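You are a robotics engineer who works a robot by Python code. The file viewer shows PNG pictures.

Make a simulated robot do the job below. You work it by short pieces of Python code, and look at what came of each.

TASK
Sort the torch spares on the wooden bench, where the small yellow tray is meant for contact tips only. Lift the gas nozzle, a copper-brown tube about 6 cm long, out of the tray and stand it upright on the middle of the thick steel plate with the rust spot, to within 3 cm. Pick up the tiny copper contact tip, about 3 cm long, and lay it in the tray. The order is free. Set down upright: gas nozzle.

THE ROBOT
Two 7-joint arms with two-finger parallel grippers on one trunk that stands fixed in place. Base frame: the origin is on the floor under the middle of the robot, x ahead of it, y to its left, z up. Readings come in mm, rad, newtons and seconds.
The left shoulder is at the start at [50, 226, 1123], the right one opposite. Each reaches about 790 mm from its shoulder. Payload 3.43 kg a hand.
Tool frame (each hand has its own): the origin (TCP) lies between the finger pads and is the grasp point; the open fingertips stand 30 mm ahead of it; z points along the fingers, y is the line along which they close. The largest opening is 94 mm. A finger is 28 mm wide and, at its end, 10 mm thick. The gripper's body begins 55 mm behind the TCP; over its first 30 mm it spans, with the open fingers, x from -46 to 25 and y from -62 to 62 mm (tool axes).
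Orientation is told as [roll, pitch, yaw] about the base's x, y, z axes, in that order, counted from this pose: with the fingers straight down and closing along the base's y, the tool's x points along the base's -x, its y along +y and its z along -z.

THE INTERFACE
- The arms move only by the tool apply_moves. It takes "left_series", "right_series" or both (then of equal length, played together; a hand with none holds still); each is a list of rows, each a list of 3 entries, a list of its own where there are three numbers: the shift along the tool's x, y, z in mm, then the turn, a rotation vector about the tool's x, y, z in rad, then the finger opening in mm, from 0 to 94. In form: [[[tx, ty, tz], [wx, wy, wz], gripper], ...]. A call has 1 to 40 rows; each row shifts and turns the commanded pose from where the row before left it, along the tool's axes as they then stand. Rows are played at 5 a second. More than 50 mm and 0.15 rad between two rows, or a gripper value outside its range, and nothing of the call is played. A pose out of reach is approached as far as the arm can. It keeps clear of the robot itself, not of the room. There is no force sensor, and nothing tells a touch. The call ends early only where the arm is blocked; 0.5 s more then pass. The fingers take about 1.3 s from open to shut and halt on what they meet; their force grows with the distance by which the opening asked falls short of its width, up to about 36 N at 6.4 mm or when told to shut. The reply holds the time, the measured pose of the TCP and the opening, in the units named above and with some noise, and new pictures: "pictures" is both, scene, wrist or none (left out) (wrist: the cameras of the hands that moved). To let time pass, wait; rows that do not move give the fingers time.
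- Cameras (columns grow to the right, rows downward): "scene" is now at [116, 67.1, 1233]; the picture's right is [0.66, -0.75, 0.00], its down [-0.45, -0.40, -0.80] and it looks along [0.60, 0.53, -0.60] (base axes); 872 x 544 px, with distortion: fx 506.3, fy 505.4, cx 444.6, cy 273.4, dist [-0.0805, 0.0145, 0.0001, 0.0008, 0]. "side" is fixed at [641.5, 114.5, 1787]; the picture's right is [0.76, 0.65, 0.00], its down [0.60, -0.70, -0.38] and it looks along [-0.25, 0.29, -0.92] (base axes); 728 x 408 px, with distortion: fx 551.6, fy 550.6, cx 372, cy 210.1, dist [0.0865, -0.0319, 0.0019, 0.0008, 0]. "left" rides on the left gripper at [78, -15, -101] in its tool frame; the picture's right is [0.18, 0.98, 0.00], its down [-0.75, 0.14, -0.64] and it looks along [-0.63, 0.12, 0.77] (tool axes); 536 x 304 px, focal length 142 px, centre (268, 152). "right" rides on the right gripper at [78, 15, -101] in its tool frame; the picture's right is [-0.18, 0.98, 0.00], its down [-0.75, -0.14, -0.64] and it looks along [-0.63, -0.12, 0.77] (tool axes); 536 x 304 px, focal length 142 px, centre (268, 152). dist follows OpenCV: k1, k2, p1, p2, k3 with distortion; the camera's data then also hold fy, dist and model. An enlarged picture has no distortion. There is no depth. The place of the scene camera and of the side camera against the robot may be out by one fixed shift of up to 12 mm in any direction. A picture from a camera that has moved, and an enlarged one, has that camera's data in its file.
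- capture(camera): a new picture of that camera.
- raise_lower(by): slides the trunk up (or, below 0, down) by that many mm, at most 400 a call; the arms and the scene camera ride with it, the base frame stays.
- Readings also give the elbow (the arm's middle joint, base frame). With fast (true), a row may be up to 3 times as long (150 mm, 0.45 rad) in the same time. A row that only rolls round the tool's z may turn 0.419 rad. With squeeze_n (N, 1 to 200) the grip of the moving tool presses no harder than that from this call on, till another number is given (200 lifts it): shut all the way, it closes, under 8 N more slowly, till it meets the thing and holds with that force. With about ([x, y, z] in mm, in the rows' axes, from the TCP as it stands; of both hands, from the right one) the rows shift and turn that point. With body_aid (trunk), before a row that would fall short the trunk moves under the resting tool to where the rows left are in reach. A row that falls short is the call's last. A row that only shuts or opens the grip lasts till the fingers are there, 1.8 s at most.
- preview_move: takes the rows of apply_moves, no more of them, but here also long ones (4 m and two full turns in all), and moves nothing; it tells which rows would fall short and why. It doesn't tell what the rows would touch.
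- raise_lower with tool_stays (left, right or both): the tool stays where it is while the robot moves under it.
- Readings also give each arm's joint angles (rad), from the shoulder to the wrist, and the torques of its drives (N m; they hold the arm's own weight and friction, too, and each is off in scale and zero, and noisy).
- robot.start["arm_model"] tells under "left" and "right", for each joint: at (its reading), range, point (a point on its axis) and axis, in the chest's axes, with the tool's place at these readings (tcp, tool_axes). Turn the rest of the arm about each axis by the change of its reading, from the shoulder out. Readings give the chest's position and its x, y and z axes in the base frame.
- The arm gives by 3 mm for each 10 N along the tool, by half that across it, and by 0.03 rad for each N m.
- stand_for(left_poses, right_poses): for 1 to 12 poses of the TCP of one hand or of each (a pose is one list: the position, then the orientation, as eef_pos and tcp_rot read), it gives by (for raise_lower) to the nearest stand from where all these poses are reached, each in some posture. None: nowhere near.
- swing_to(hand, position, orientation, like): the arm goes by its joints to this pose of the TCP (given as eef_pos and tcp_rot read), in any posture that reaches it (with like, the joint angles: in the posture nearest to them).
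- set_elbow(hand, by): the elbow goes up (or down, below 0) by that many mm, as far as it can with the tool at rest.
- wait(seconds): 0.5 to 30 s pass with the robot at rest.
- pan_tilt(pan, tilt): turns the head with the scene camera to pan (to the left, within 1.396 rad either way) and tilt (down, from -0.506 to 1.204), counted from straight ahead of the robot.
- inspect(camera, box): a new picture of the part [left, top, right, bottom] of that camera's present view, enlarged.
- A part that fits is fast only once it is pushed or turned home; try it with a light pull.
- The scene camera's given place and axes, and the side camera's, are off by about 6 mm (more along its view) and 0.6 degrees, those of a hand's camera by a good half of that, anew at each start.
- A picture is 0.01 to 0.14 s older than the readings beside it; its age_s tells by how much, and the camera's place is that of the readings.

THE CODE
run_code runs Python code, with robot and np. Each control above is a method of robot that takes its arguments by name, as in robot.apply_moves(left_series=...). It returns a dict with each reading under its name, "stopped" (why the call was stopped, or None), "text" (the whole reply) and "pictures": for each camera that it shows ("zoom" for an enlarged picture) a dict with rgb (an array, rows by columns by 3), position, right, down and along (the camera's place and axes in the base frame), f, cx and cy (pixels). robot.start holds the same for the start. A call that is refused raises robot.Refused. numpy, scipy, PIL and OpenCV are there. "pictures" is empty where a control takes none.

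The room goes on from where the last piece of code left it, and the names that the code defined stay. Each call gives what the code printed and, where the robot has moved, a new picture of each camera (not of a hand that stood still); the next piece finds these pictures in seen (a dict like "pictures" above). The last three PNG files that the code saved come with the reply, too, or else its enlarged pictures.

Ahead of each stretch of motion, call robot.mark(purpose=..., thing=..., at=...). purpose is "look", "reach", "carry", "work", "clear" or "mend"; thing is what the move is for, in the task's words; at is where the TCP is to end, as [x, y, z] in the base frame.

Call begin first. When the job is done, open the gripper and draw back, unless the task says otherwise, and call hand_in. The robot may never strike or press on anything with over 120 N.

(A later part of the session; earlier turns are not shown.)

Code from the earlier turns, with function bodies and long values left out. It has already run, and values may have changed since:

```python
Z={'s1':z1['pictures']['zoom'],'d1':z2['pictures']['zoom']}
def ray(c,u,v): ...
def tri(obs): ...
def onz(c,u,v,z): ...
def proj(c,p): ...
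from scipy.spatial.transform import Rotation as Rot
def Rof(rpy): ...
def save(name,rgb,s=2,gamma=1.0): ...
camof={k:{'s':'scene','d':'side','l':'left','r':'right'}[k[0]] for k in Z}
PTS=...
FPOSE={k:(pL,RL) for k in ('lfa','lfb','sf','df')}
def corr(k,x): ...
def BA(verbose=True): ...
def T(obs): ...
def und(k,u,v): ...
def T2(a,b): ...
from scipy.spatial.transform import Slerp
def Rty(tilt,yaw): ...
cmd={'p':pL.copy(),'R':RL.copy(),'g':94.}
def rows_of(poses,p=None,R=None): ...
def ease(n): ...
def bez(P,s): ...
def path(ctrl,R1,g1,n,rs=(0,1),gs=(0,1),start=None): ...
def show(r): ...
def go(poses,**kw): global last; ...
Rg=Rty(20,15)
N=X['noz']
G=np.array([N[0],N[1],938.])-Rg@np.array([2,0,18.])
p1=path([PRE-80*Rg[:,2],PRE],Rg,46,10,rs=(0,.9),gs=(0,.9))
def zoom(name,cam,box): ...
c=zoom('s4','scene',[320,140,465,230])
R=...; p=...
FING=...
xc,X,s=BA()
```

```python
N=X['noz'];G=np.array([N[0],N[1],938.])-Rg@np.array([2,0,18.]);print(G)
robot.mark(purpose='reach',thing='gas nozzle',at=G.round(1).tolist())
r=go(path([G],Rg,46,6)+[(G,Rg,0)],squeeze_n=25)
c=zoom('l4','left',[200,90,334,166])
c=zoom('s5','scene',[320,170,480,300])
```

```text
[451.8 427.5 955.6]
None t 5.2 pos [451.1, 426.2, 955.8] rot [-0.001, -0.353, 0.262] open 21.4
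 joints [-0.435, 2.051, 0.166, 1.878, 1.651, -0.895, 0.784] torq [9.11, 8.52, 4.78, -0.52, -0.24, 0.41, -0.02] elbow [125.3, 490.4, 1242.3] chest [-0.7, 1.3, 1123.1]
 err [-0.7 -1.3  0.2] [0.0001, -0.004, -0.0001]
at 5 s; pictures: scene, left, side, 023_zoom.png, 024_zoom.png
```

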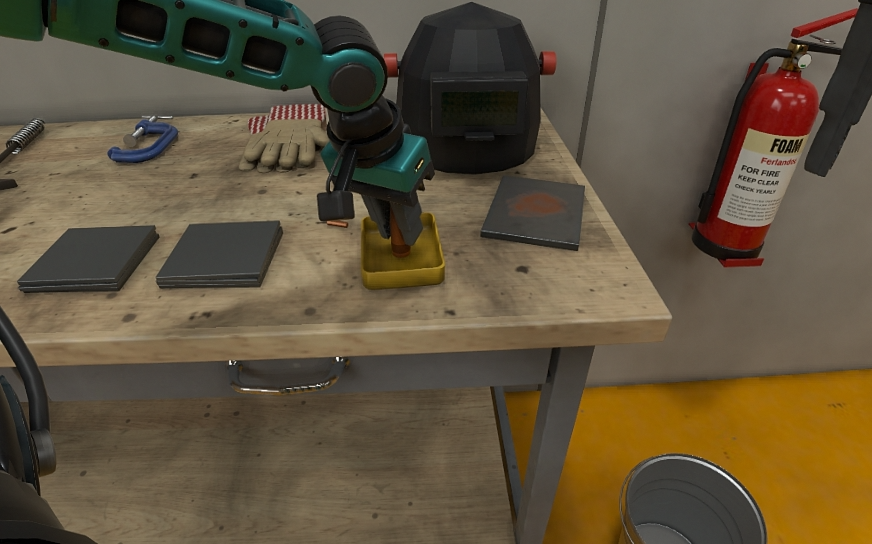

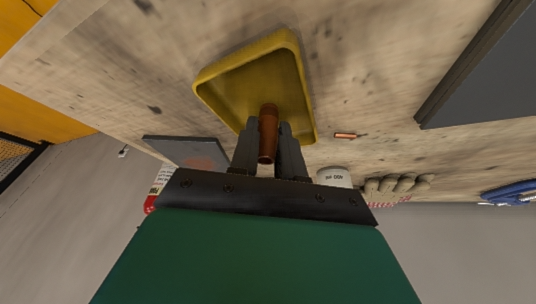

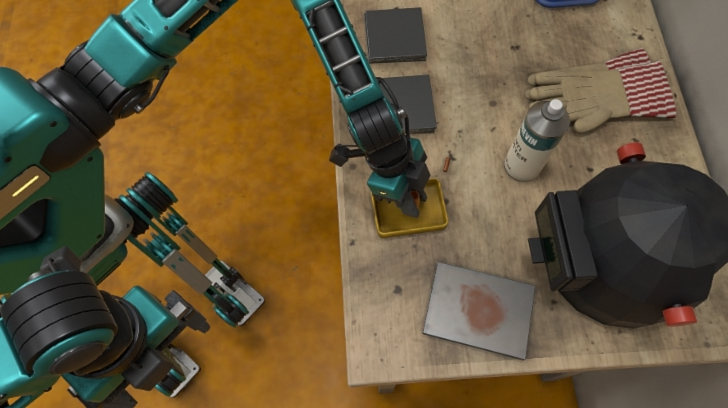

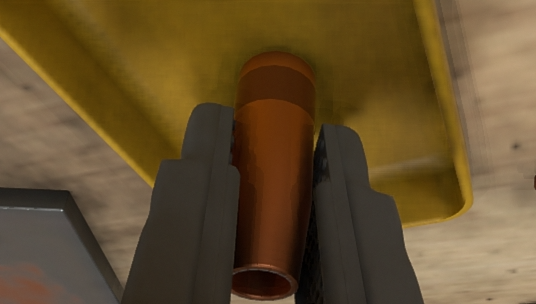

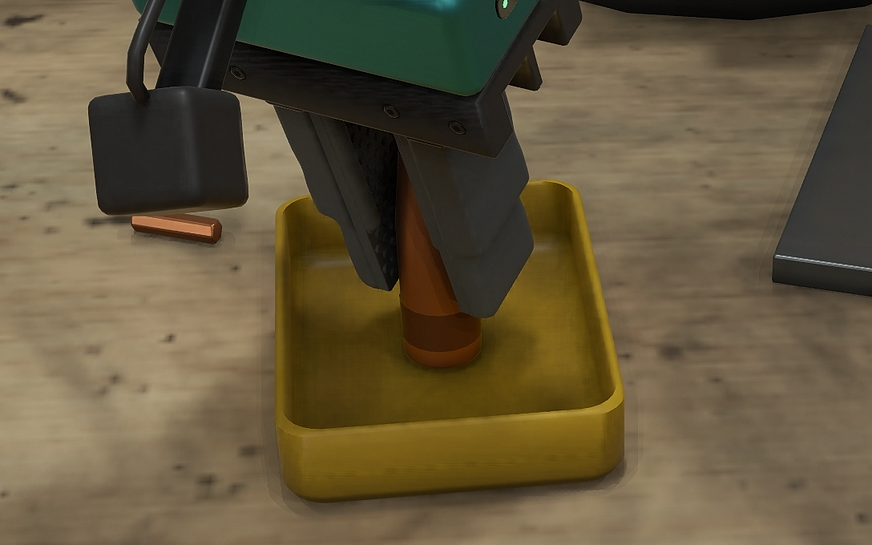

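```python
PC=np.mean([X['p%d'%i] for i in range(4)],0);print(PC)
PL=G+np.r_[PC[:2]-N[:2],6]
robot.mark(purpose='carry',thing='gas nozzle',at=PL.round(1).tolist())
cmd['g']=0
pp=path([G+[0,0,85],PL+[0,0,80],PL+[0,0,12]],Rg,0,13)
for q,_,_ in pp: print(q)
r=go(pp)
c=zoom('l5','left',[200,70,334,166])
c=zoom('s6','scene',[460,160,620,260])
c=zoom('d6','side',[390,250,590,390])
```

```text
[647.2 365.2 907.9]
[451.9 427.4 959.3]
[453.8 426.8 970. ]
[461.4 424.3 985.5]
[ 477.4  419.  1001. ]
[ 500.7  411.3 1012.9]
[ 528.2  402.1 1020. ]
[ 557.4  392.5 1022.2]
[ 585.6  383.1 1019.7]
[ 610.6  374.8 1012.5]
[ 629.6  368.5 1001.2]
[640.  365.1 987.7]
[642.9 364.1 977.3]
[643.1 364.  973.6]
None t 8.3 pos [641.7, 363.7, 973.7] rot [-0.001, -0.353, 0.262] open 21.3
 joints [-1.136, 2.56, 0.717, 1.005, 2.042, -0.993, 0.511] torq [15.44, 2.89, 3.91, -2.55, -0.12, 0.44, -0.12] elbow [292.6, 380.7, 1217.7] chest [-0.5, -0.7, 1120.7]
 err [-1.4 -0.3  0.1] [0.0001, -0.004, -0.0001]
at 8 s; pictures: scene, left, side, 027_zoom.png, 028_zoom.png, 029_zoom.png
```

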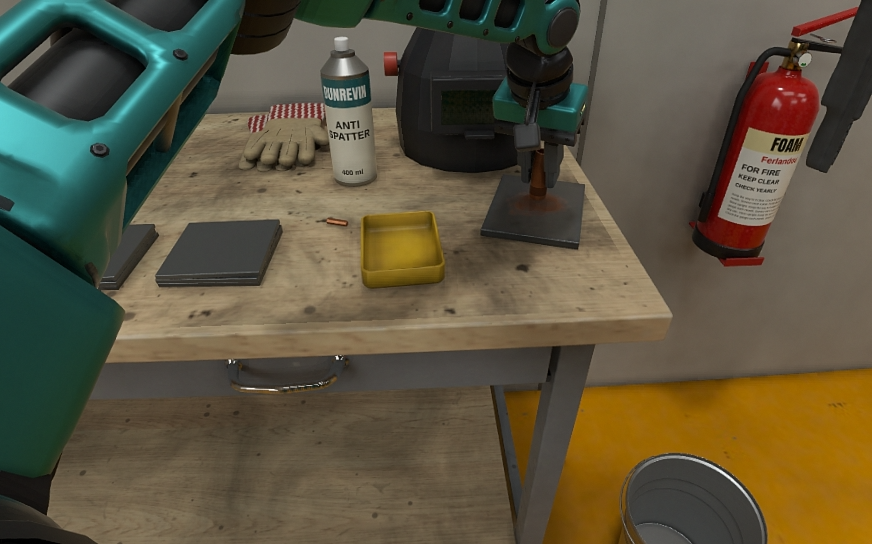

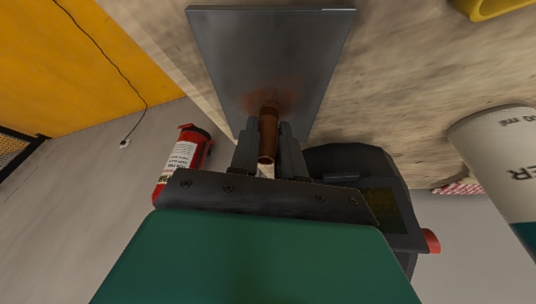

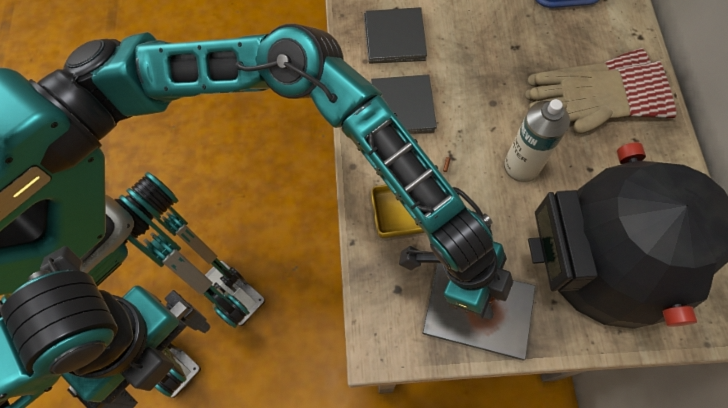

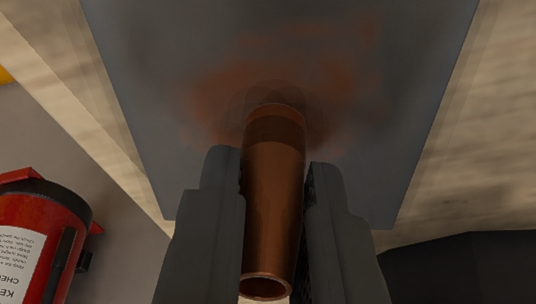

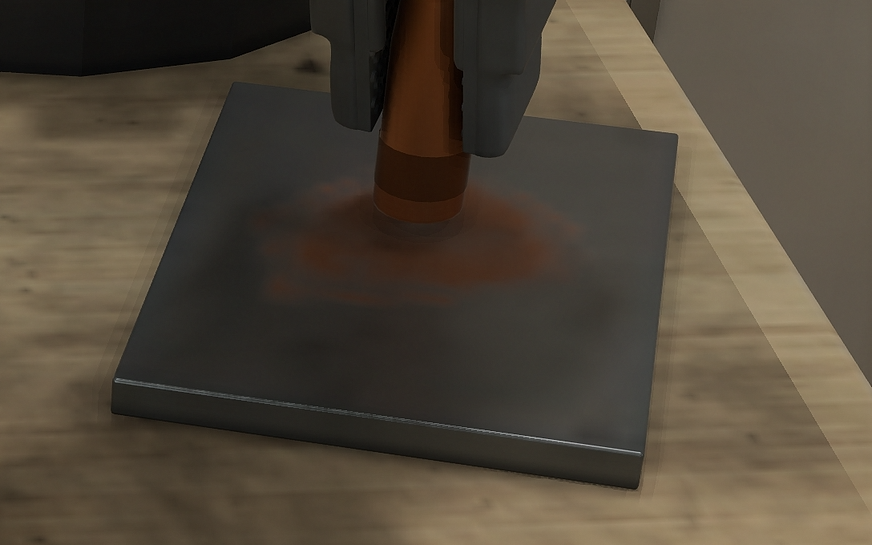

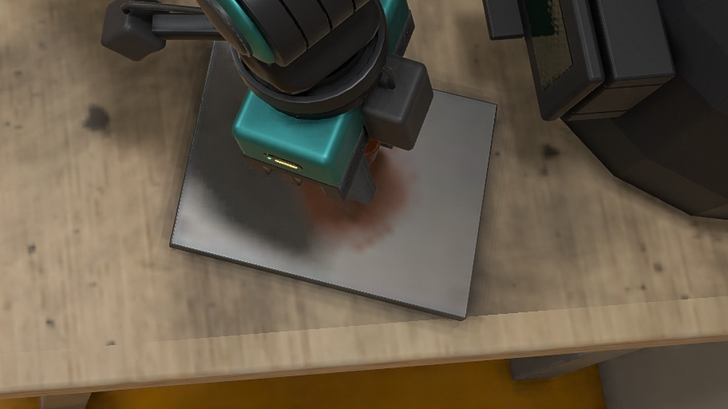

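```python
c=zoom('l6','left',[170,0,259,51]);print(proj(c,X['p2']))
c=zoom('l7','left',[290,0,379,51]);print(proj(c,X['p3']))
c=corr('l5',xc);print(proj(c,X['p1']),proj(c,X['p0']))
c=zoom('s7','scene',[490,140,590,220])
save('a.png',Z['l6']['rgb'],2,0.7);save('b.png',Z['l7']['rgb'],2,0.7);save('c.png',Z['s7']['rgb'],1,0.55)
```

```text
[76.7 42.5]
[406.   53.8]
[163.2 221.6] [391.7 231.8]
at 8 s; pictures: a.png, b.png, c.png
```

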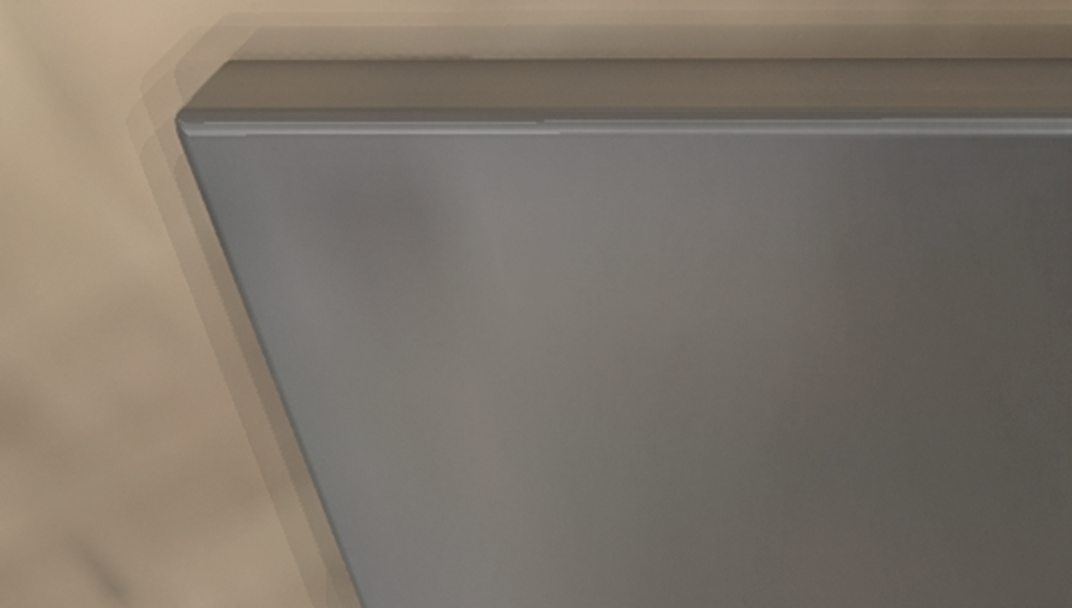

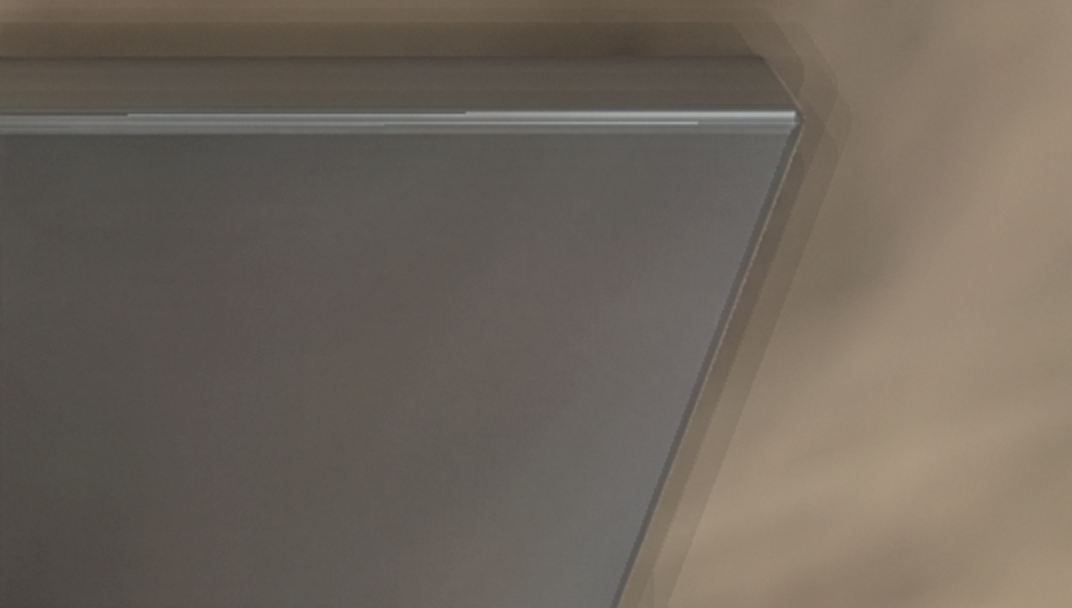

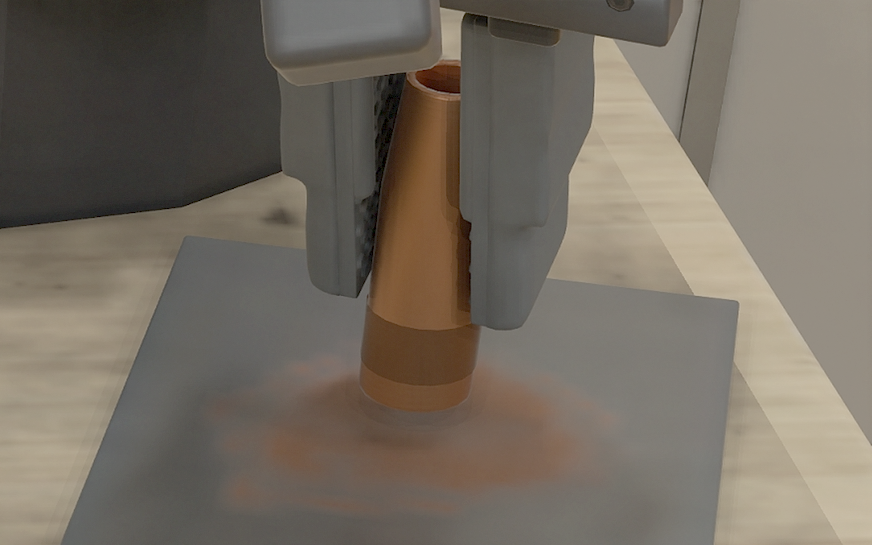

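```python
for k in ('l4','l5'):
    p,R=FPOSE[k];print(k,R.T@(Z[k]['position']-p))
print(Z['s4']['position'],Z['s5']['position'],Z['s7']['position'])
PTS['p2']+=[('l6',89,62)];PTS['p3']+=[('l7',400,59.5)];PTS['p1']+=[('l5',164,220)];PTS['p0']+=[('l5',393,230)]
xc,X,s=BA();print(s.fun[28:])
C={k:corr(k,xc) for k in Z}
# plate height from bottom corners of its near side
for k,uv,n in (('l6',(115,30),'p2'),('l7',(381,28),'p3')):
    o,d=ray(C[k],*uv);P=X[n];t=((P-o)[:2]@d[:2])/(d[:2]@d[:2]);print('bench at',o+t*d)
# nozzle foot: near-most point of the foot in hand and scene views
def foot(k,u,v,axis,rad=10.3):
    o,d=ray(C[k],u,v);dist=np.linalg.norm(axis-o[:2])-rad;return o+d*dist/np.linalg.norm(d[:2])
N=X['noz']
print('tray floor',foot('s3',737,490,N[:2]),foot('l2',275,27.5,N[:2]),foot('l4',275,52,N[:2]),foot('s5',442,366,N[:2]))
ax=N[:2]+(Z['l5']['position']-Z['l4']['position'])[:2];print(ax,Z['l5']['position']-Z['l4']['position'])
print('foot now',foot('l5',275,102,ax),foot('s7',416,410,ax))
for n,uv in (('p0',(185,237)),('p1',(739,301))): print(n,proj(C['s7'],X[n]),uv)
```

```text
l4 [  76.2  -14.1 -101.1]
l5 [  77.6  -15.6 -101.6]
[ 116.1   67.1 1233.6] [ 116.    67.1 1233.6] [ 116.    67.  1231.6]
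cost 41.360482449970895 67
scene [ 1.5 -2.1 -0.9] [-0.05, -0.29, 0.19]
side [-0.5  0.6  2.3] [-0.2, -0.44, -0.31]
left [ 1.6 -1.5  1.5] [-0.15, 0.35, -0.05]
right [ 0.4 -0.8 -0.4] [0.01, 0.11, -0.1]
shift [ 5.9 -3.8  3.6 13.6]
noz [456.2 428.8 966. ] [0.5 0.5 0.6]
tipA [442.  550.  904.4] [0.5 0.8 0.8]
tipB [454.5 525.5 901.4] [0.5 0.7 0.8]
p0 [692.5 454.6 907.3] [1.  0.8 1. ]
p1 [746.  347.9 906.6] [1.2 0.5 1. ]
p2 [603.5 277.2 906.4] [0.6 0.4 1. ]
p3 [550.6 383.9 906.5] [0.4 0.4 0.7]
st1 [447.3 509.4 899.5] [0.6 0.8 1. ]
st2 [410.2 494.1 900.1] [0.5 0.7 0.9]
[-0.7  0.  -0.2 -0.3 -0.2 -0.1 -0.2  0.4  0.3  0.4 -0.5 -0.1  0.5 -2.  -0.2 -1.1 -0.9 -1.   1.  -1.2 -0.7  1.6  0.2  1.9 -0.4  1.5  1.2  1.2  0.4
  0.2 -0.2 -1.3 -0.7  0.3 -0.2  0.  -0.7  0.5 -0.5  0.1 -0.6  0.9  0.5  0.6  0.5 -0.1  1.3 -0.3 -0.1 -0.6 -0.2  0.7  0.9 -0.9 -0.6  0.5 -0.6 -0.6
  0.2  0.2  0.1  0.3 -0.2 -0.   0.2  0.4  0.6 -0.5 -0.3  0.1  0.6  0.3  0.1 -0.6  1.9 -0.5  1.7  0.5  1.5 -1.   1.1 -0.1 -0.7 -0.1 -0.5 -0.3 -2.2
  0.6 -3.8  0.   0.9 -0.5  0.9 -0.4]
bench at [603.4 277.  896.8]
bench at [550.5 383.9 896.6]
tray floor [448.9 421.4 902. ] [446.7 424.7 903. ] [446.8 424.4 904.6] [448.8 421.6 903. ]
[645.8 364.5] [189.6 -64.3  17.9]
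foot now [636.1 360.8 921.2] [636.8 359.4 921.1]
p0 [184.5 237.3] (185, 237)
p1 [737.4 301.3] (739, 301)
at 8 s; pictures: none, as the robot has not moved
```

```python
PL=cmd['p']+[0,0,-14.0]
pp=path([PL],Rg,0,4)
print(robot.preview_move(left_series=rows_of(pp))['text'])
robot.mark(purpose='carry',thing='gas nozzle',at=PL.round(1).tolist())
r=go(pp)
c=zoom('l8','left',[200,70,334,166])
c=zoom('s8','scene',[490,140,590,220])
save('a.png',Z['l8']['rgb'],2,0.6);save('c.png',Z['s8']['rgb'],1,0.55)
```

```text
every row is in reach
None t 9.3 pos [642.5, 364.0, 961.6] rot [-0.001, -0.356, 0.263] open 21.3
 joints [-1.155, 2.559, 0.712, 1.014, 2.033, -0.963, 0.524] torq [14.01, 2.56, 3.29, -1.87, -0.2, 0.36, -0.01] elbow [293.0, 383.2, 1212.3] chest [-0.7, -0.7, 1120.8]
 err [-0.6 -0.   2. ] [0.0009, -0.0069, 0.0009]
at 9 s; pictures: scene, left, side, a.png, c.png
```

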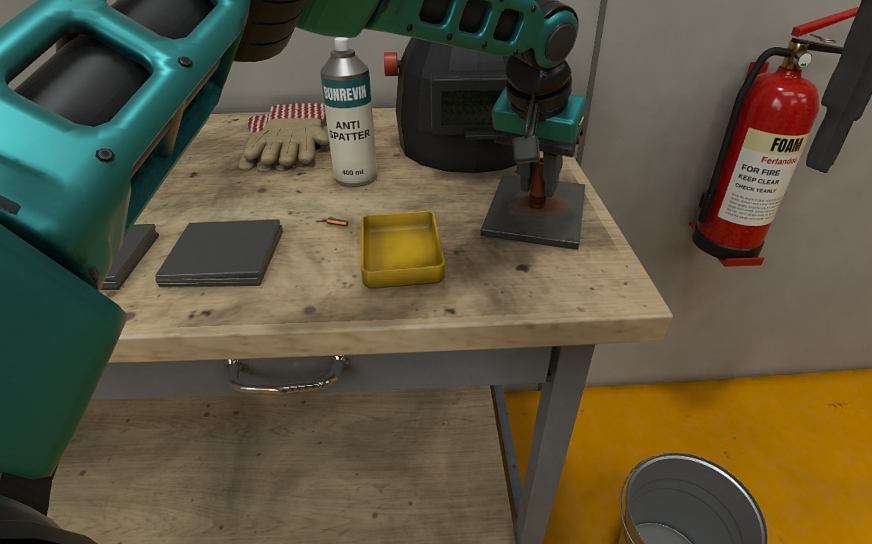

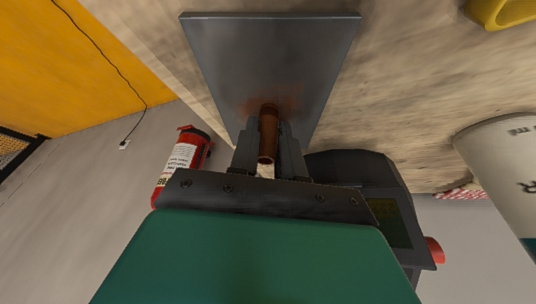

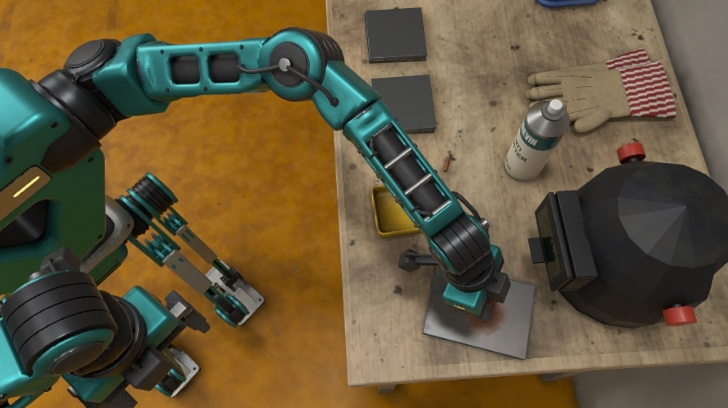

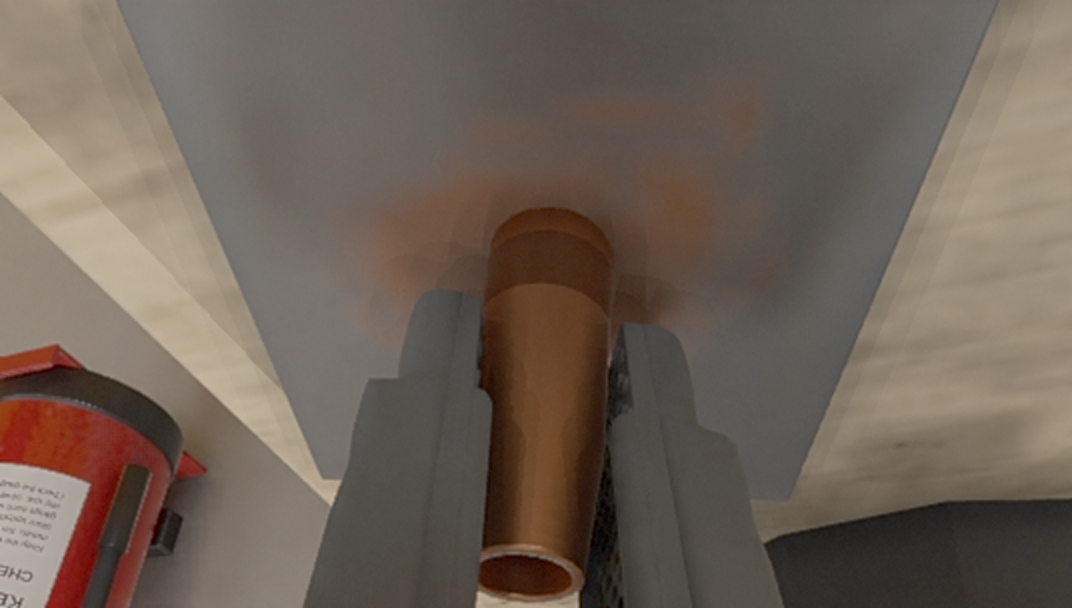

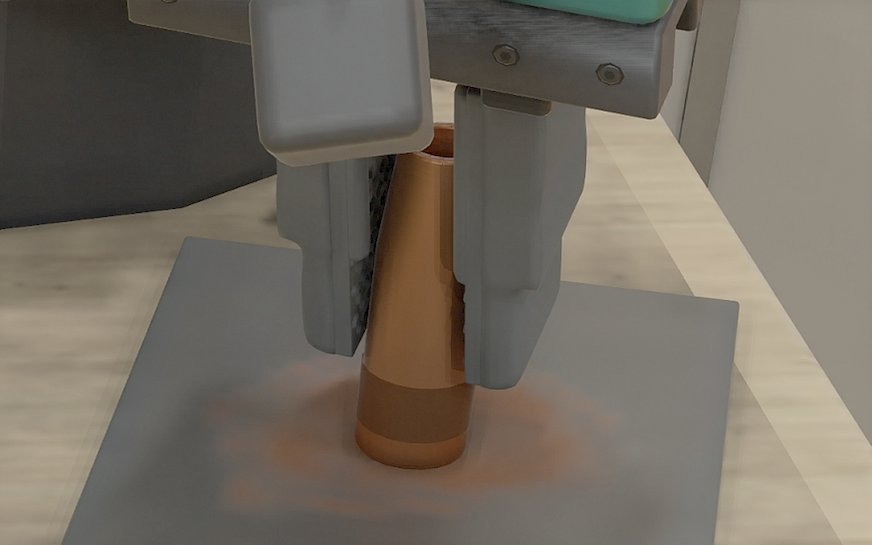

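```python
def curve(pts,R1,g1,n,rs=(0,1),gs=(0,1),start=None):
    s0=start or cmd;pts=np.array(pts)
    L=np.r_[0,np.cumsum(np.linalg.norm(np.diff(pts,axis=0),axis=1))]
    sl=Slerp([0,1],Rot.from_matrix([s0['R'],R1]));out=[]
    for e in ease(n):
        q=np.array([np.interp(e*L[-1],L,pts[:,i]) for i in range(3)])
        a=np.clip((e-rs[0])/(rs[1]-rs[0]),0,1);b=np.clip((e-gs[0])/(gs[1]-gs[0]),0,1)
        out.append((q,sl(a).as_matrix(),s0['g']+(g1-s0['g'])*b))
    return out
tipc=(X['tipA']+X['tipB'])/2;d=X['tipB']-X['tipA'];yt=np.degrees(np.arctan2(d[1],d[0]));Rt=Rty(0,yt);print(tipc,yt)
TP=np.r_[tipc[:2],968.]
a=PL-42*Rg[:,2]
pts=[PL]+[bez([a,a-55*Rg[:,2],np.r_[tipc[:2]+[-5,-5],1075],TP],s) for s in np.linspace(0,1,200)]
s0={'p':PL,'R':Rg,'g':48}
pp=curve(pts,Rt,30,24,rs=(.12,.97),gs=(.3,.9),start=s0)
rows=rows_of([(PL,Rg,48)]+pp)
can=np.array([553,624.]);nz=np.array([646.5,364.8])
box=np.array([[x,y,z] for x in (-60,0,30) for y in (-66,0,66) for z in (-55,-140)]+[[95,-35,-100],[95,5,-100]])
for (q,Q,g),rw in zip(pp,rows[1:]):
    W=q+box@Q.T
    nt=Q.T@(np.r_[nz,973]-q)
    print(q,round(g),'step',round(np.linalg.norm(rw[0])),round(np.linalg.norm(rw[1]),3),'can',round(np.linalg.norm(W[:,:2]-can,axis=1).min()-33),'visor',round(795-(W[:,:2]@[.72,.69]).max()),'noz top in tool',nt)
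print(robot.preview_move(left_series=rows)['text'])
```

```text
[448.2 537.8 902.9] -62.948575112660684
[642.6 363.9 961. ] 48 step 1 0.0 can 175 visor 17 noz top in tool [-7.9 -0.2 -9.9]
[641.1 363.5 965.2] 48 step 4 0.0 can 175 visor 18 noz top in tool [-7.9 -0.2 -5.5]
[638.7 362.9 972. ] 48 step 7 0.0 can 175 visor 20 noz top in tool [-7.9 -0.2  1.8]
[635.4 362.  981.5] 48 step 10 0.0 can 176 visor 23 noz top in tool [-7.9 -0.2 11.9]
[631.2 360.9 993.3] 48 step 13 0.0 can 176 visor 27 noz top in tool [-7.9 -0.2 24.5]
[ 625.2  361.  1006.9] 48 step 15 0.043 can 174 visor 29 noz top in tool [-9.1 -1.2 39.2]
[ 614.4  367.5 1018.3] 48 step 17 0.081 can 165 visor 30 noz top in tool [-15.5  -8.1  52.7]
[ 601.2  377.9 1026.9] 48 step 19 0.089 can 151 visor 29 noz top in tool [-26.7 -17.2  64.2]
[ 586.7  390.5 1033.4] 48 step 20 0.096 can 135 visor 28 noz top in tool [-42.2 -25.9  73.8]
[ 571.3  404.8 1038.2] 46 step 22 0.102 can 118 visor 28 noz top in tool [-61.7 -32.5  81.5]
[ 555.4  420.1 1041.4] 44 step 22 0.105 can 102 visor 28 noz top in tool [-84.4 -35.8  87.3]
[ 539.3  436.  1042.9] 42 step 23 0.107 can 86 visor 29 noz top in tool [-109.5  -34.8   90.8]
[ 523.4  452.1 1042.8] 40 step 23 0.107 can 72 visor 31 noz top in tool [-135.6  -29.2   91.7]
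[ 508.   468.1 1040.8] 38 step 22 0.105 can 61 visor 33 noz top in tool [-161.4  -18.9   89.7]
[ 493.5  483.5 1036.9] 36 step 22 0.102 can 52 visor 36 noz top in tool [-185.5   -4.6   84.6]
[ 480.3  497.8 1030.9] 34 step 20 0.096 can 45 visor 40 noz top in tool [-206.6   12.8   76.4]
[ 468.9  510.6 1022.8] 33 step 19 0.089 can 42 visor 40 noz top in tool [-223.6   31.9   65.2]
[ 459.9  521.  1012.9] 31 step 17 0.081 can 40 visor 37 noz top in tool [-235.7   51.1   51.5]
[ 453.7  528.8 1001.7] 30 step 15 0.071 can 38 visor 34 noz top in tool [-242.6   68.8   36.5]
[450.1 533.6 990.7] 30 step 13 0.06 can 36 visor 32 noz top in tool [-244.8   83.8   21.7]
[448.5 536.2 981.1] 30 step 10 0.048 can 34 visor 31 noz top in tool [-243.9   95.2    9. ]
[448.1 537.3 973.9] 30 step 7 0.013 can 34 visor 30 noz top in tool [-243.9   98.2    0.9]
[448.2 537.7 969.5] 30 step 4 0.0 can 34 visor 30 noz top in tool [-244.2   98.    -3.5]
[448.2 537.8 968. ] 30 step 1 0.0 can 34 visor 30 noz top in tool [-244.2   97.9   -5. ]
every row is in reach
at 9 s; pictures: scene, side
```

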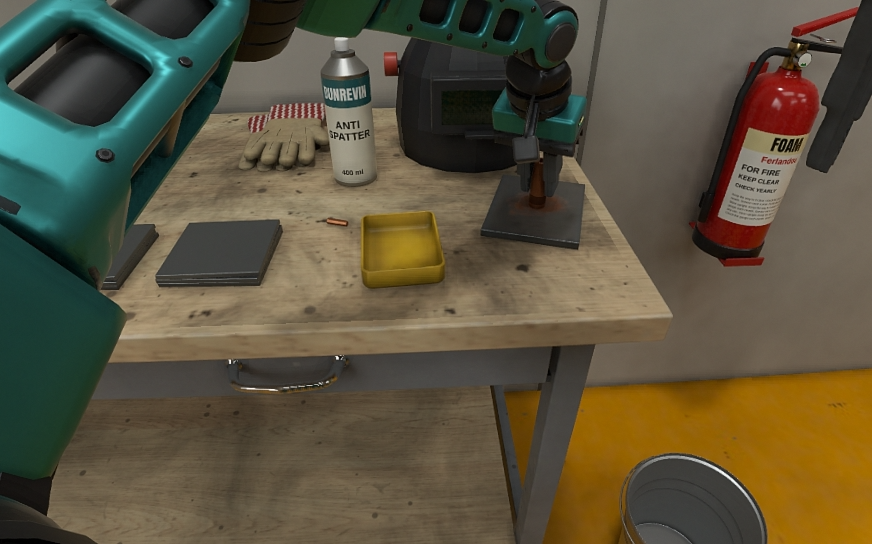

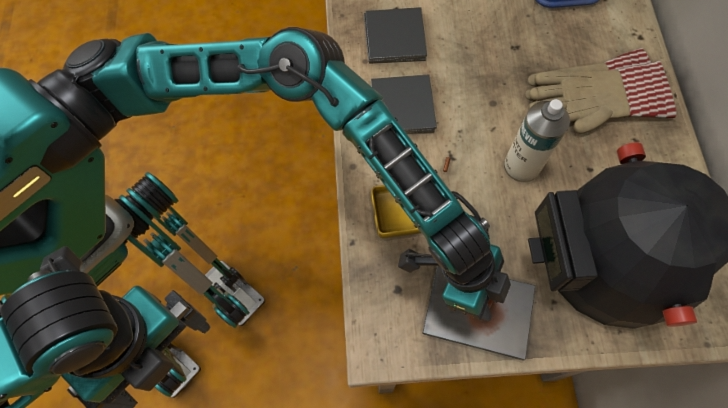

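```python
a=PL-58*Rg[:,2]
robot.mark(purpose='clear',thing='gas nozzle',at=a.round(1).tolist())
s0={'p':PL,'R':Rg,'g':48}
r=go([(PL,Rg,48)]+path([a],Rg,48,4,start=s0))
if r['stopped'] is None:
    pts=[bez([a,a-35*Rg[:,2],np.r_[tipc[:2]+[-5,-5],1075],TP],s) for s in np.linspace(0,1,200)]
    pp=curve(pts,Rt,30,18,rs=(0,.98),gs=(.2,.9))
    print(max(np.linalg.norm(w[1]) for w in rows_of(pp)))
    robot.mark(purpose='reach',thing='contact tip',at=[round(tipc[0],1),round(tipc[1],1),930.])
    r=go(pp)
```

```text
None t 11.3 pos [623.4, 359.3, 1014.7] rot [0.002, -0.353, 0.263] open 48.2
 joints [-1.011, 2.525, 0.705, 1.115, 2.025, -1.054, 0.559] torq [14.59, 3.19, 4.12, -1.94, -0.17, 0.34, -0.15] elbow [273.6, 392.5, 1241.5] chest [-0.6, -0.6, 1120.7]
 err [-0.5  0.4  0.6] [0.0028, -0.0033, 0.0019]
0.12382103274830805
None t 15.3 pos [447.7, 536.7, 968.2] rot [-0.002, 0.004, -1.099] open 29.7
 joints [-0.857, 1.972, 0.653, 1.257, 1.894, -1.429, -1.159] torq [9.34, 8.56, 5.48, -0.52, 0.02, 0.21, -0.06] elbow [158.4, 498.9, 1194.6] chest [-0.6, -0.5, 1120.7]
 err [-0.5 -1.1  0.2] [0.0027, 0.0036, -0.0003]
at 15 s; pictures: scene, left, side
```

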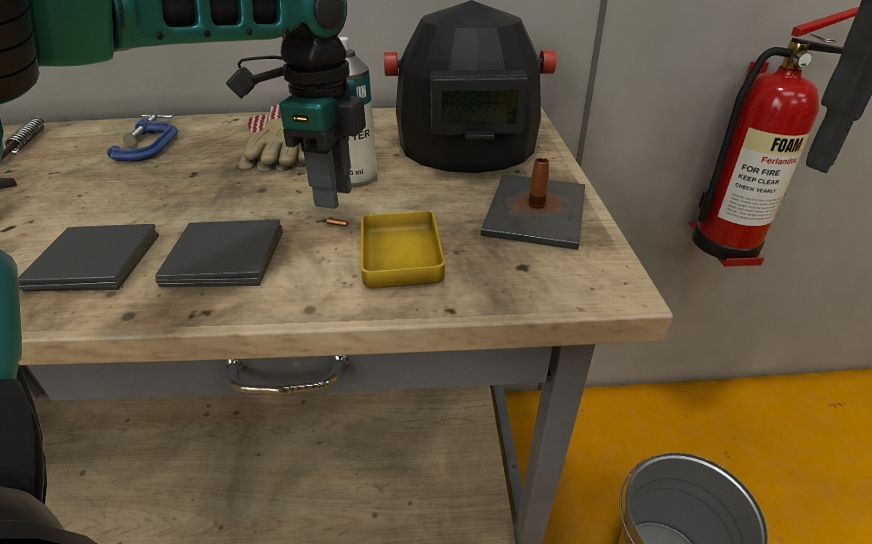

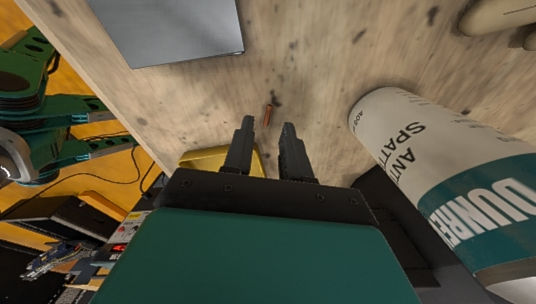

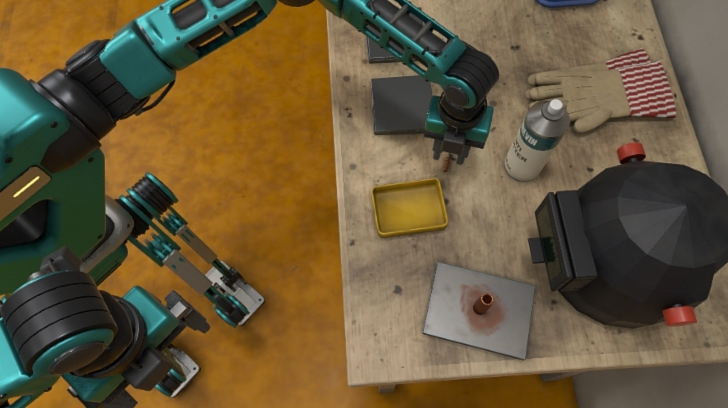

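```python
c=zoom('l9','left',[224,92,313,143]);p,R=FPOSE['l9']
print(R.T@(Z['l9']['position']-p))
print('tip',proj(c,X['tipA']),proj(c,X['tipB']),proj(c,X['st1']),proj(c,X['st2']))
for q in ([13.6,15,30],[13.6,-15,30]):print(q,proj(c,p+R@np.array(q)))
c=zoom('s9','scene',[280,165,400,240]);print(proj(c,X['tipA']),proj(c,X['tipB']),proj(c,X['st1']))
for q in ([13.6,15,30],[-13.6,15,30],[13.6,-15,30],[-13.6,-15,30]):print(q,proj(c,p+R@np.array(q)))
c=zoom('d9','side',[400,125,500,195]);print(proj(c,X['tipA']),proj(c,X['tipB']),proj(c,X['st1']))
for q in ([-13.6,15,30],[-13.6,-15,30]):print(q,proj(c,p+R@np.array(q)))
save('a.png',Z['l9']['rgb'],2,0.7);save('b.png',Z['s9']['rgb'],1,0.7);save('c.png',Z['d9']['rgb'],1.5,0.7)
```

```text
[  77.1  -13.8 -101.6]
tip [268.7  75.2] [244.9 190.5] [177.1 219. ] [ -2.5 178.5]
[13.6, 15, 30] [350.2 171.4]
[13.6, -15, 30] [173.3 140.8]
[350.9 399.4] [494.8 433. ] [523.4 490.4]
[13.6, 15, 30] [361.2 196.1]
[-13.6, 15, 30] [503.7 214.1]
[13.6, -15, 30] [285.9 275.5]
[-13.6, -15, 30] [433.1 295. ]
[353.3 189.5] [335.3 271.6] [283.4 296.6]
[-13.6, 15, 30] [396.  227.6]
[-13.6, -15, 30] [296.3 206.2]
at 15 s; pictures: a.png, b.png, c.png
```

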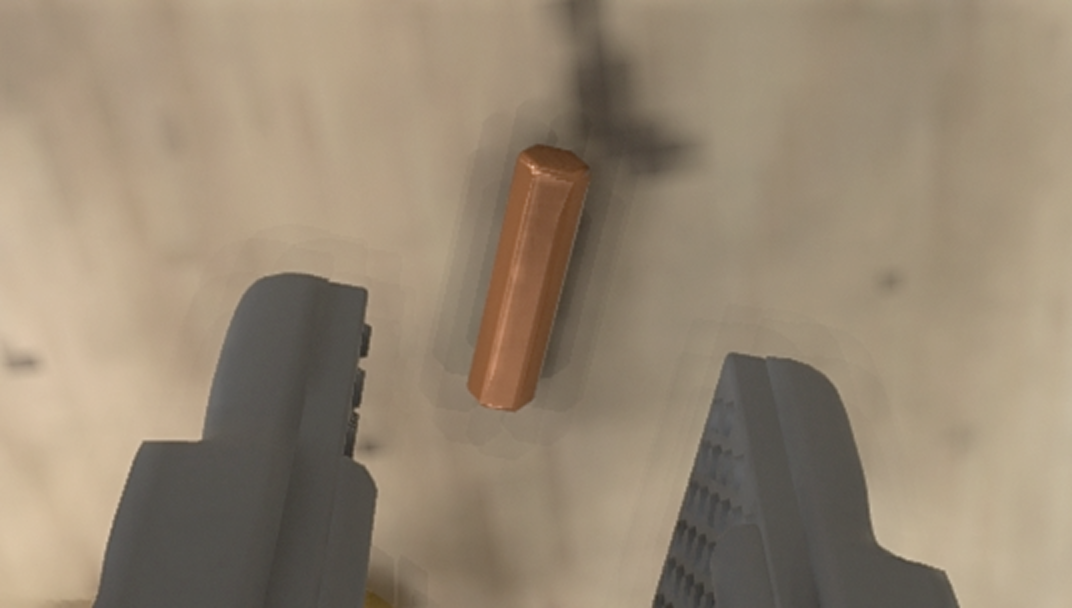

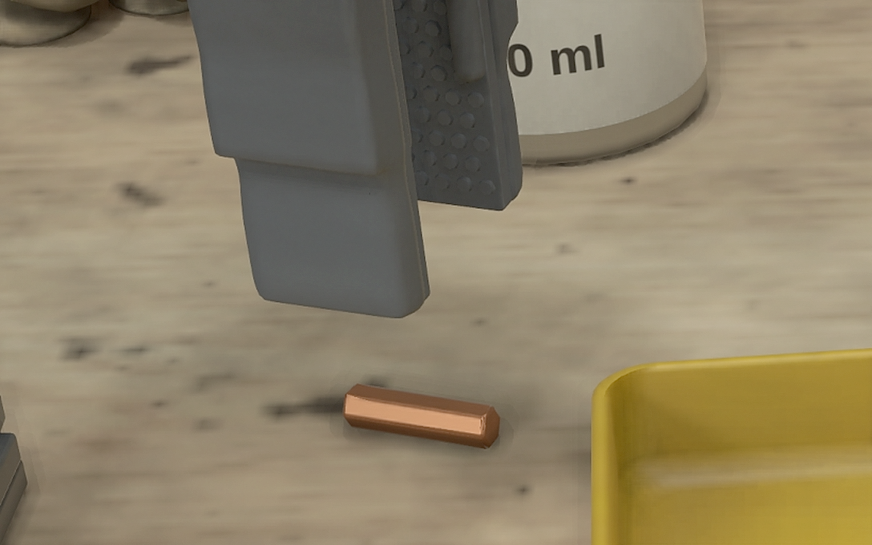

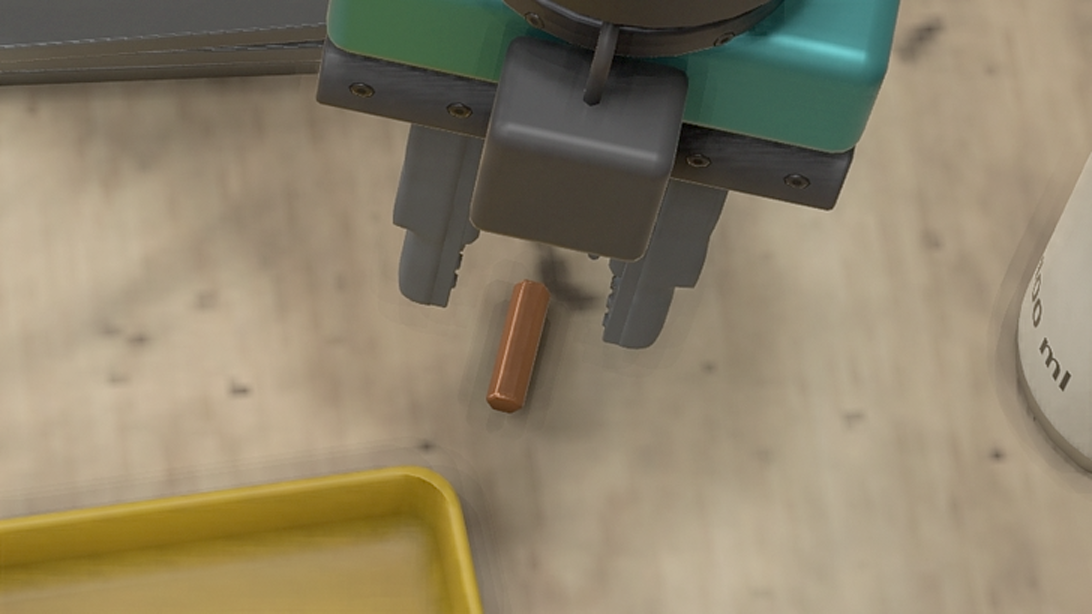

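```python
def local(fing,pts,pose):
    p,R=pose;CC={}
    for k,obs in fing.items():
        c=corr(k,xc);sh=[]
        for q,uv in obs:
            P=p+R@np.array(q);w=(P-c['position'])@c['along'];sh.append((proj(c,P)-uv)*w/c['f'])
        print(k,np.array(sh).round(2).tolist());sh=np.mean(sh,0)
        c['position']=c['position']+c['right']*sh[0]+c['down']*sh[1];CC[k]=c
    out={}
    for n,obs in pts.items():
        P,e=tri([(CC[k],u,v) for k,u,v in obs]);out[n]=P;print(n,P,e,'tool',R.T@(P-p))
    return out,CC
o,CC=local({'l9':[([13.6,-15.7,30],(183.5,144)),([13.6,15.7,30],(364,176))],'s9':[([-13.6,15.7,30],(503,209)),([-13.6,-15.7,30],(429,293))],'d9':[([-13.6,15.7,30],(402,227.3)),([-13.6,-15.7,30],(297.3,204))]},
 {'A':[('l9',276.5,80),('s9',348,404),('d9',354,192)],'B':[('l9',250.5,198),('s9',493,427),('d9',336,268)],'st1':[('l9',185.5,223.5),('s9',522,490),('d9',284,296.7)],
  'st3':[('l9',444,140.5),('s9',564,249),('d9',472,245)],'st4':[('l9',10,180),('s9',368,0),('d9',158.5,259.5)][::2]},FPOSE['l9'])
print('width',36*np.linalg.norm(o['A']-CC['l9']['position'])/CC['l9']['f'])
```

```text
l9 [[-2.37, -0.64], [-1.66, -0.65]]
s9 [[0.4, 0.58], [0.4, 0.66]]
d9 [[-1.09, 0.24], [-0.98, 0.51]]
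A [441.7 549.3 903.2] [0.4, 0.6, 0.2] tool [13.7  0.5 65. ]
B [453.9 524.8 902.7] [0.2, 0.3, 0.3] tool [-13.7   0.3  65.4]
st1 [447.1 508.7 899.2] [0.4, 0.2, 0.3] tool [-24.9 -13.1  68.9]
st3 [484.5 555.6 908.5] [9.7, 11.7, 2.8] tool [-0.1 41.4 59.7]
st4 [410.1 493.7 898.7] [0.6, 0.6] tool [-21.5 -52.9  69.5]
width 7.523714735451117
at 15 s; pictures: none, as the robot has not moved
```

```python
GT=cmd['p']+Rt@np.array([0,0.4,38.2]);print(GT)
robot.mark(purpose='reach',thing='contact tip',at=GT.round(1).tolist())
r=go(path([GT],Rt,22,5)+[(GT,Rt,0)],squeeze_n=18)
c=zoom('l10','left',[224,92,313,143])
c=zoom('s10','scene',[280,175,400,250])
save('a.png',Z['l10']['rgb'],2,0.7);save('b.png',Z['s10']['rgb'],1,0.7)
```

```text
[448.6 538.  929.8]
None t 17.4 pos [447.4, 536.5, 930.0] rot [-0.002, 0.004, -1.099] open 7.0
 joints [-0.939, 1.97, 0.639, 1.264, 1.901, -1.332, -1.159] torq [10.15, 7.11, 4.88, -0.27, -0.06, 0.12, -0.11] elbow [161.3, 500.7, 1184.9] chest [-0.5, -0.6, 1120.7]
 err [-1.2 -1.5  0.2] [0.0027, 0.0036, -0.0003]
at 17 s; pictures: scene, left, side, a.png, b.png
```

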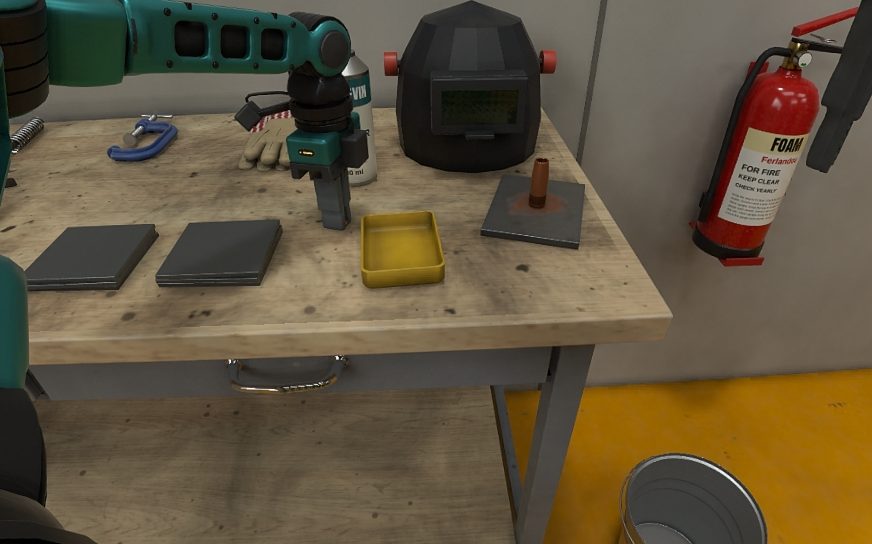

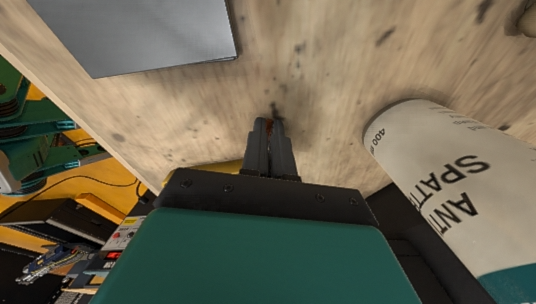

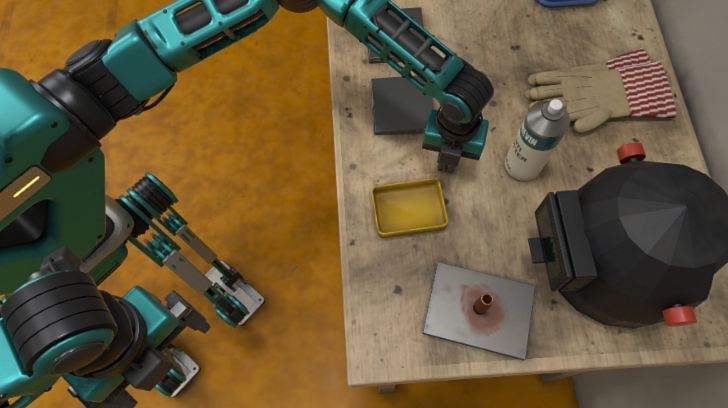

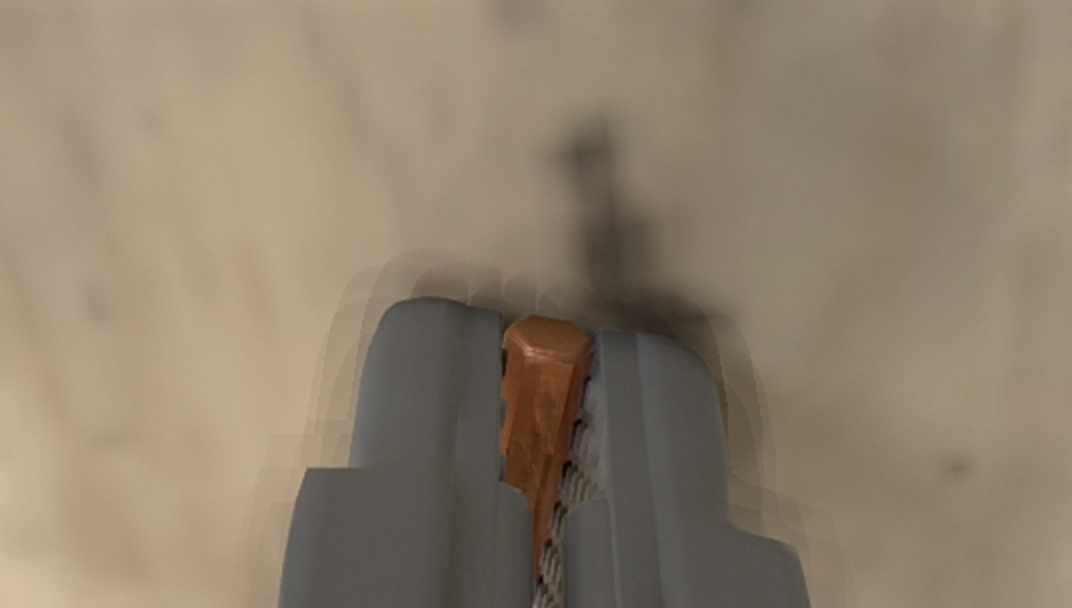

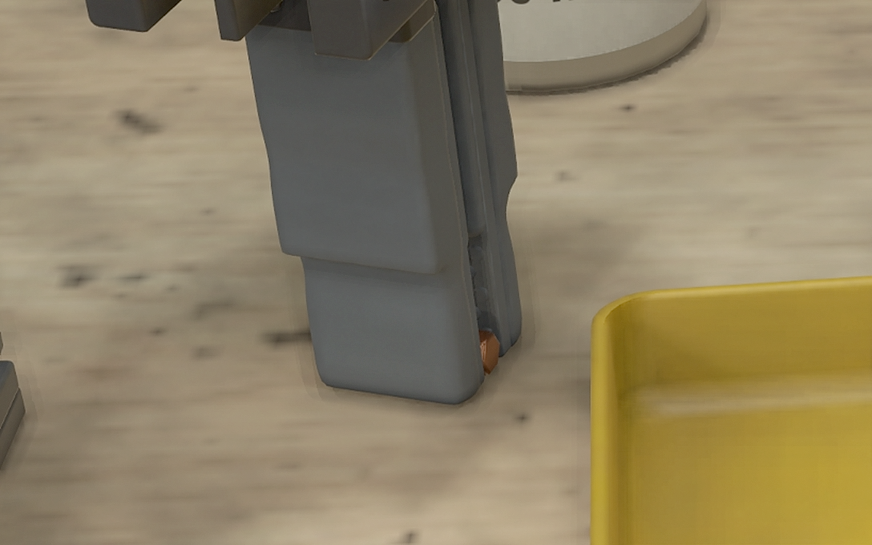

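```python
TT=np.array([453.5,426.,GT[2]+4.0])
robot.mark(purpose='carry',thing='contact tip',at=TT.round(1).tolist())
cmd['g']=0
pp=path([GT+[0,0,75],TT+[0,0,72],TT],Rt,0,12)
r=go(pp)
c=zoom('l11','left',[224,92,313,143])
c=zoom('s11','scene',[340,190,470,300])
save('a.png',Z['l11']['rgb'],2,0.7);save('b.png',Z['s11']['rgb'],1,0.7)
```

```text
None t 20.2 pos [453.2, 425.5, 935.0] rot [-0.002, 0.004, -1.099] open 7.0
 joints [-0.885, 2.054, 0.634, 1.574, 1.881, -1.278, -0.803] torq [11.83, 6.12, 5.21, 0.11, -0.11, 0.15, -0.04] elbow [178.9, 486.8, 1202.7] chest [-0.5, -0.6, 1120.7]
 err [-0.3 -0.5  1.2] [0.0027, 0.0036, -0.0003]
at 20 s; pictures: scene, left, side, a.png, b.png
```

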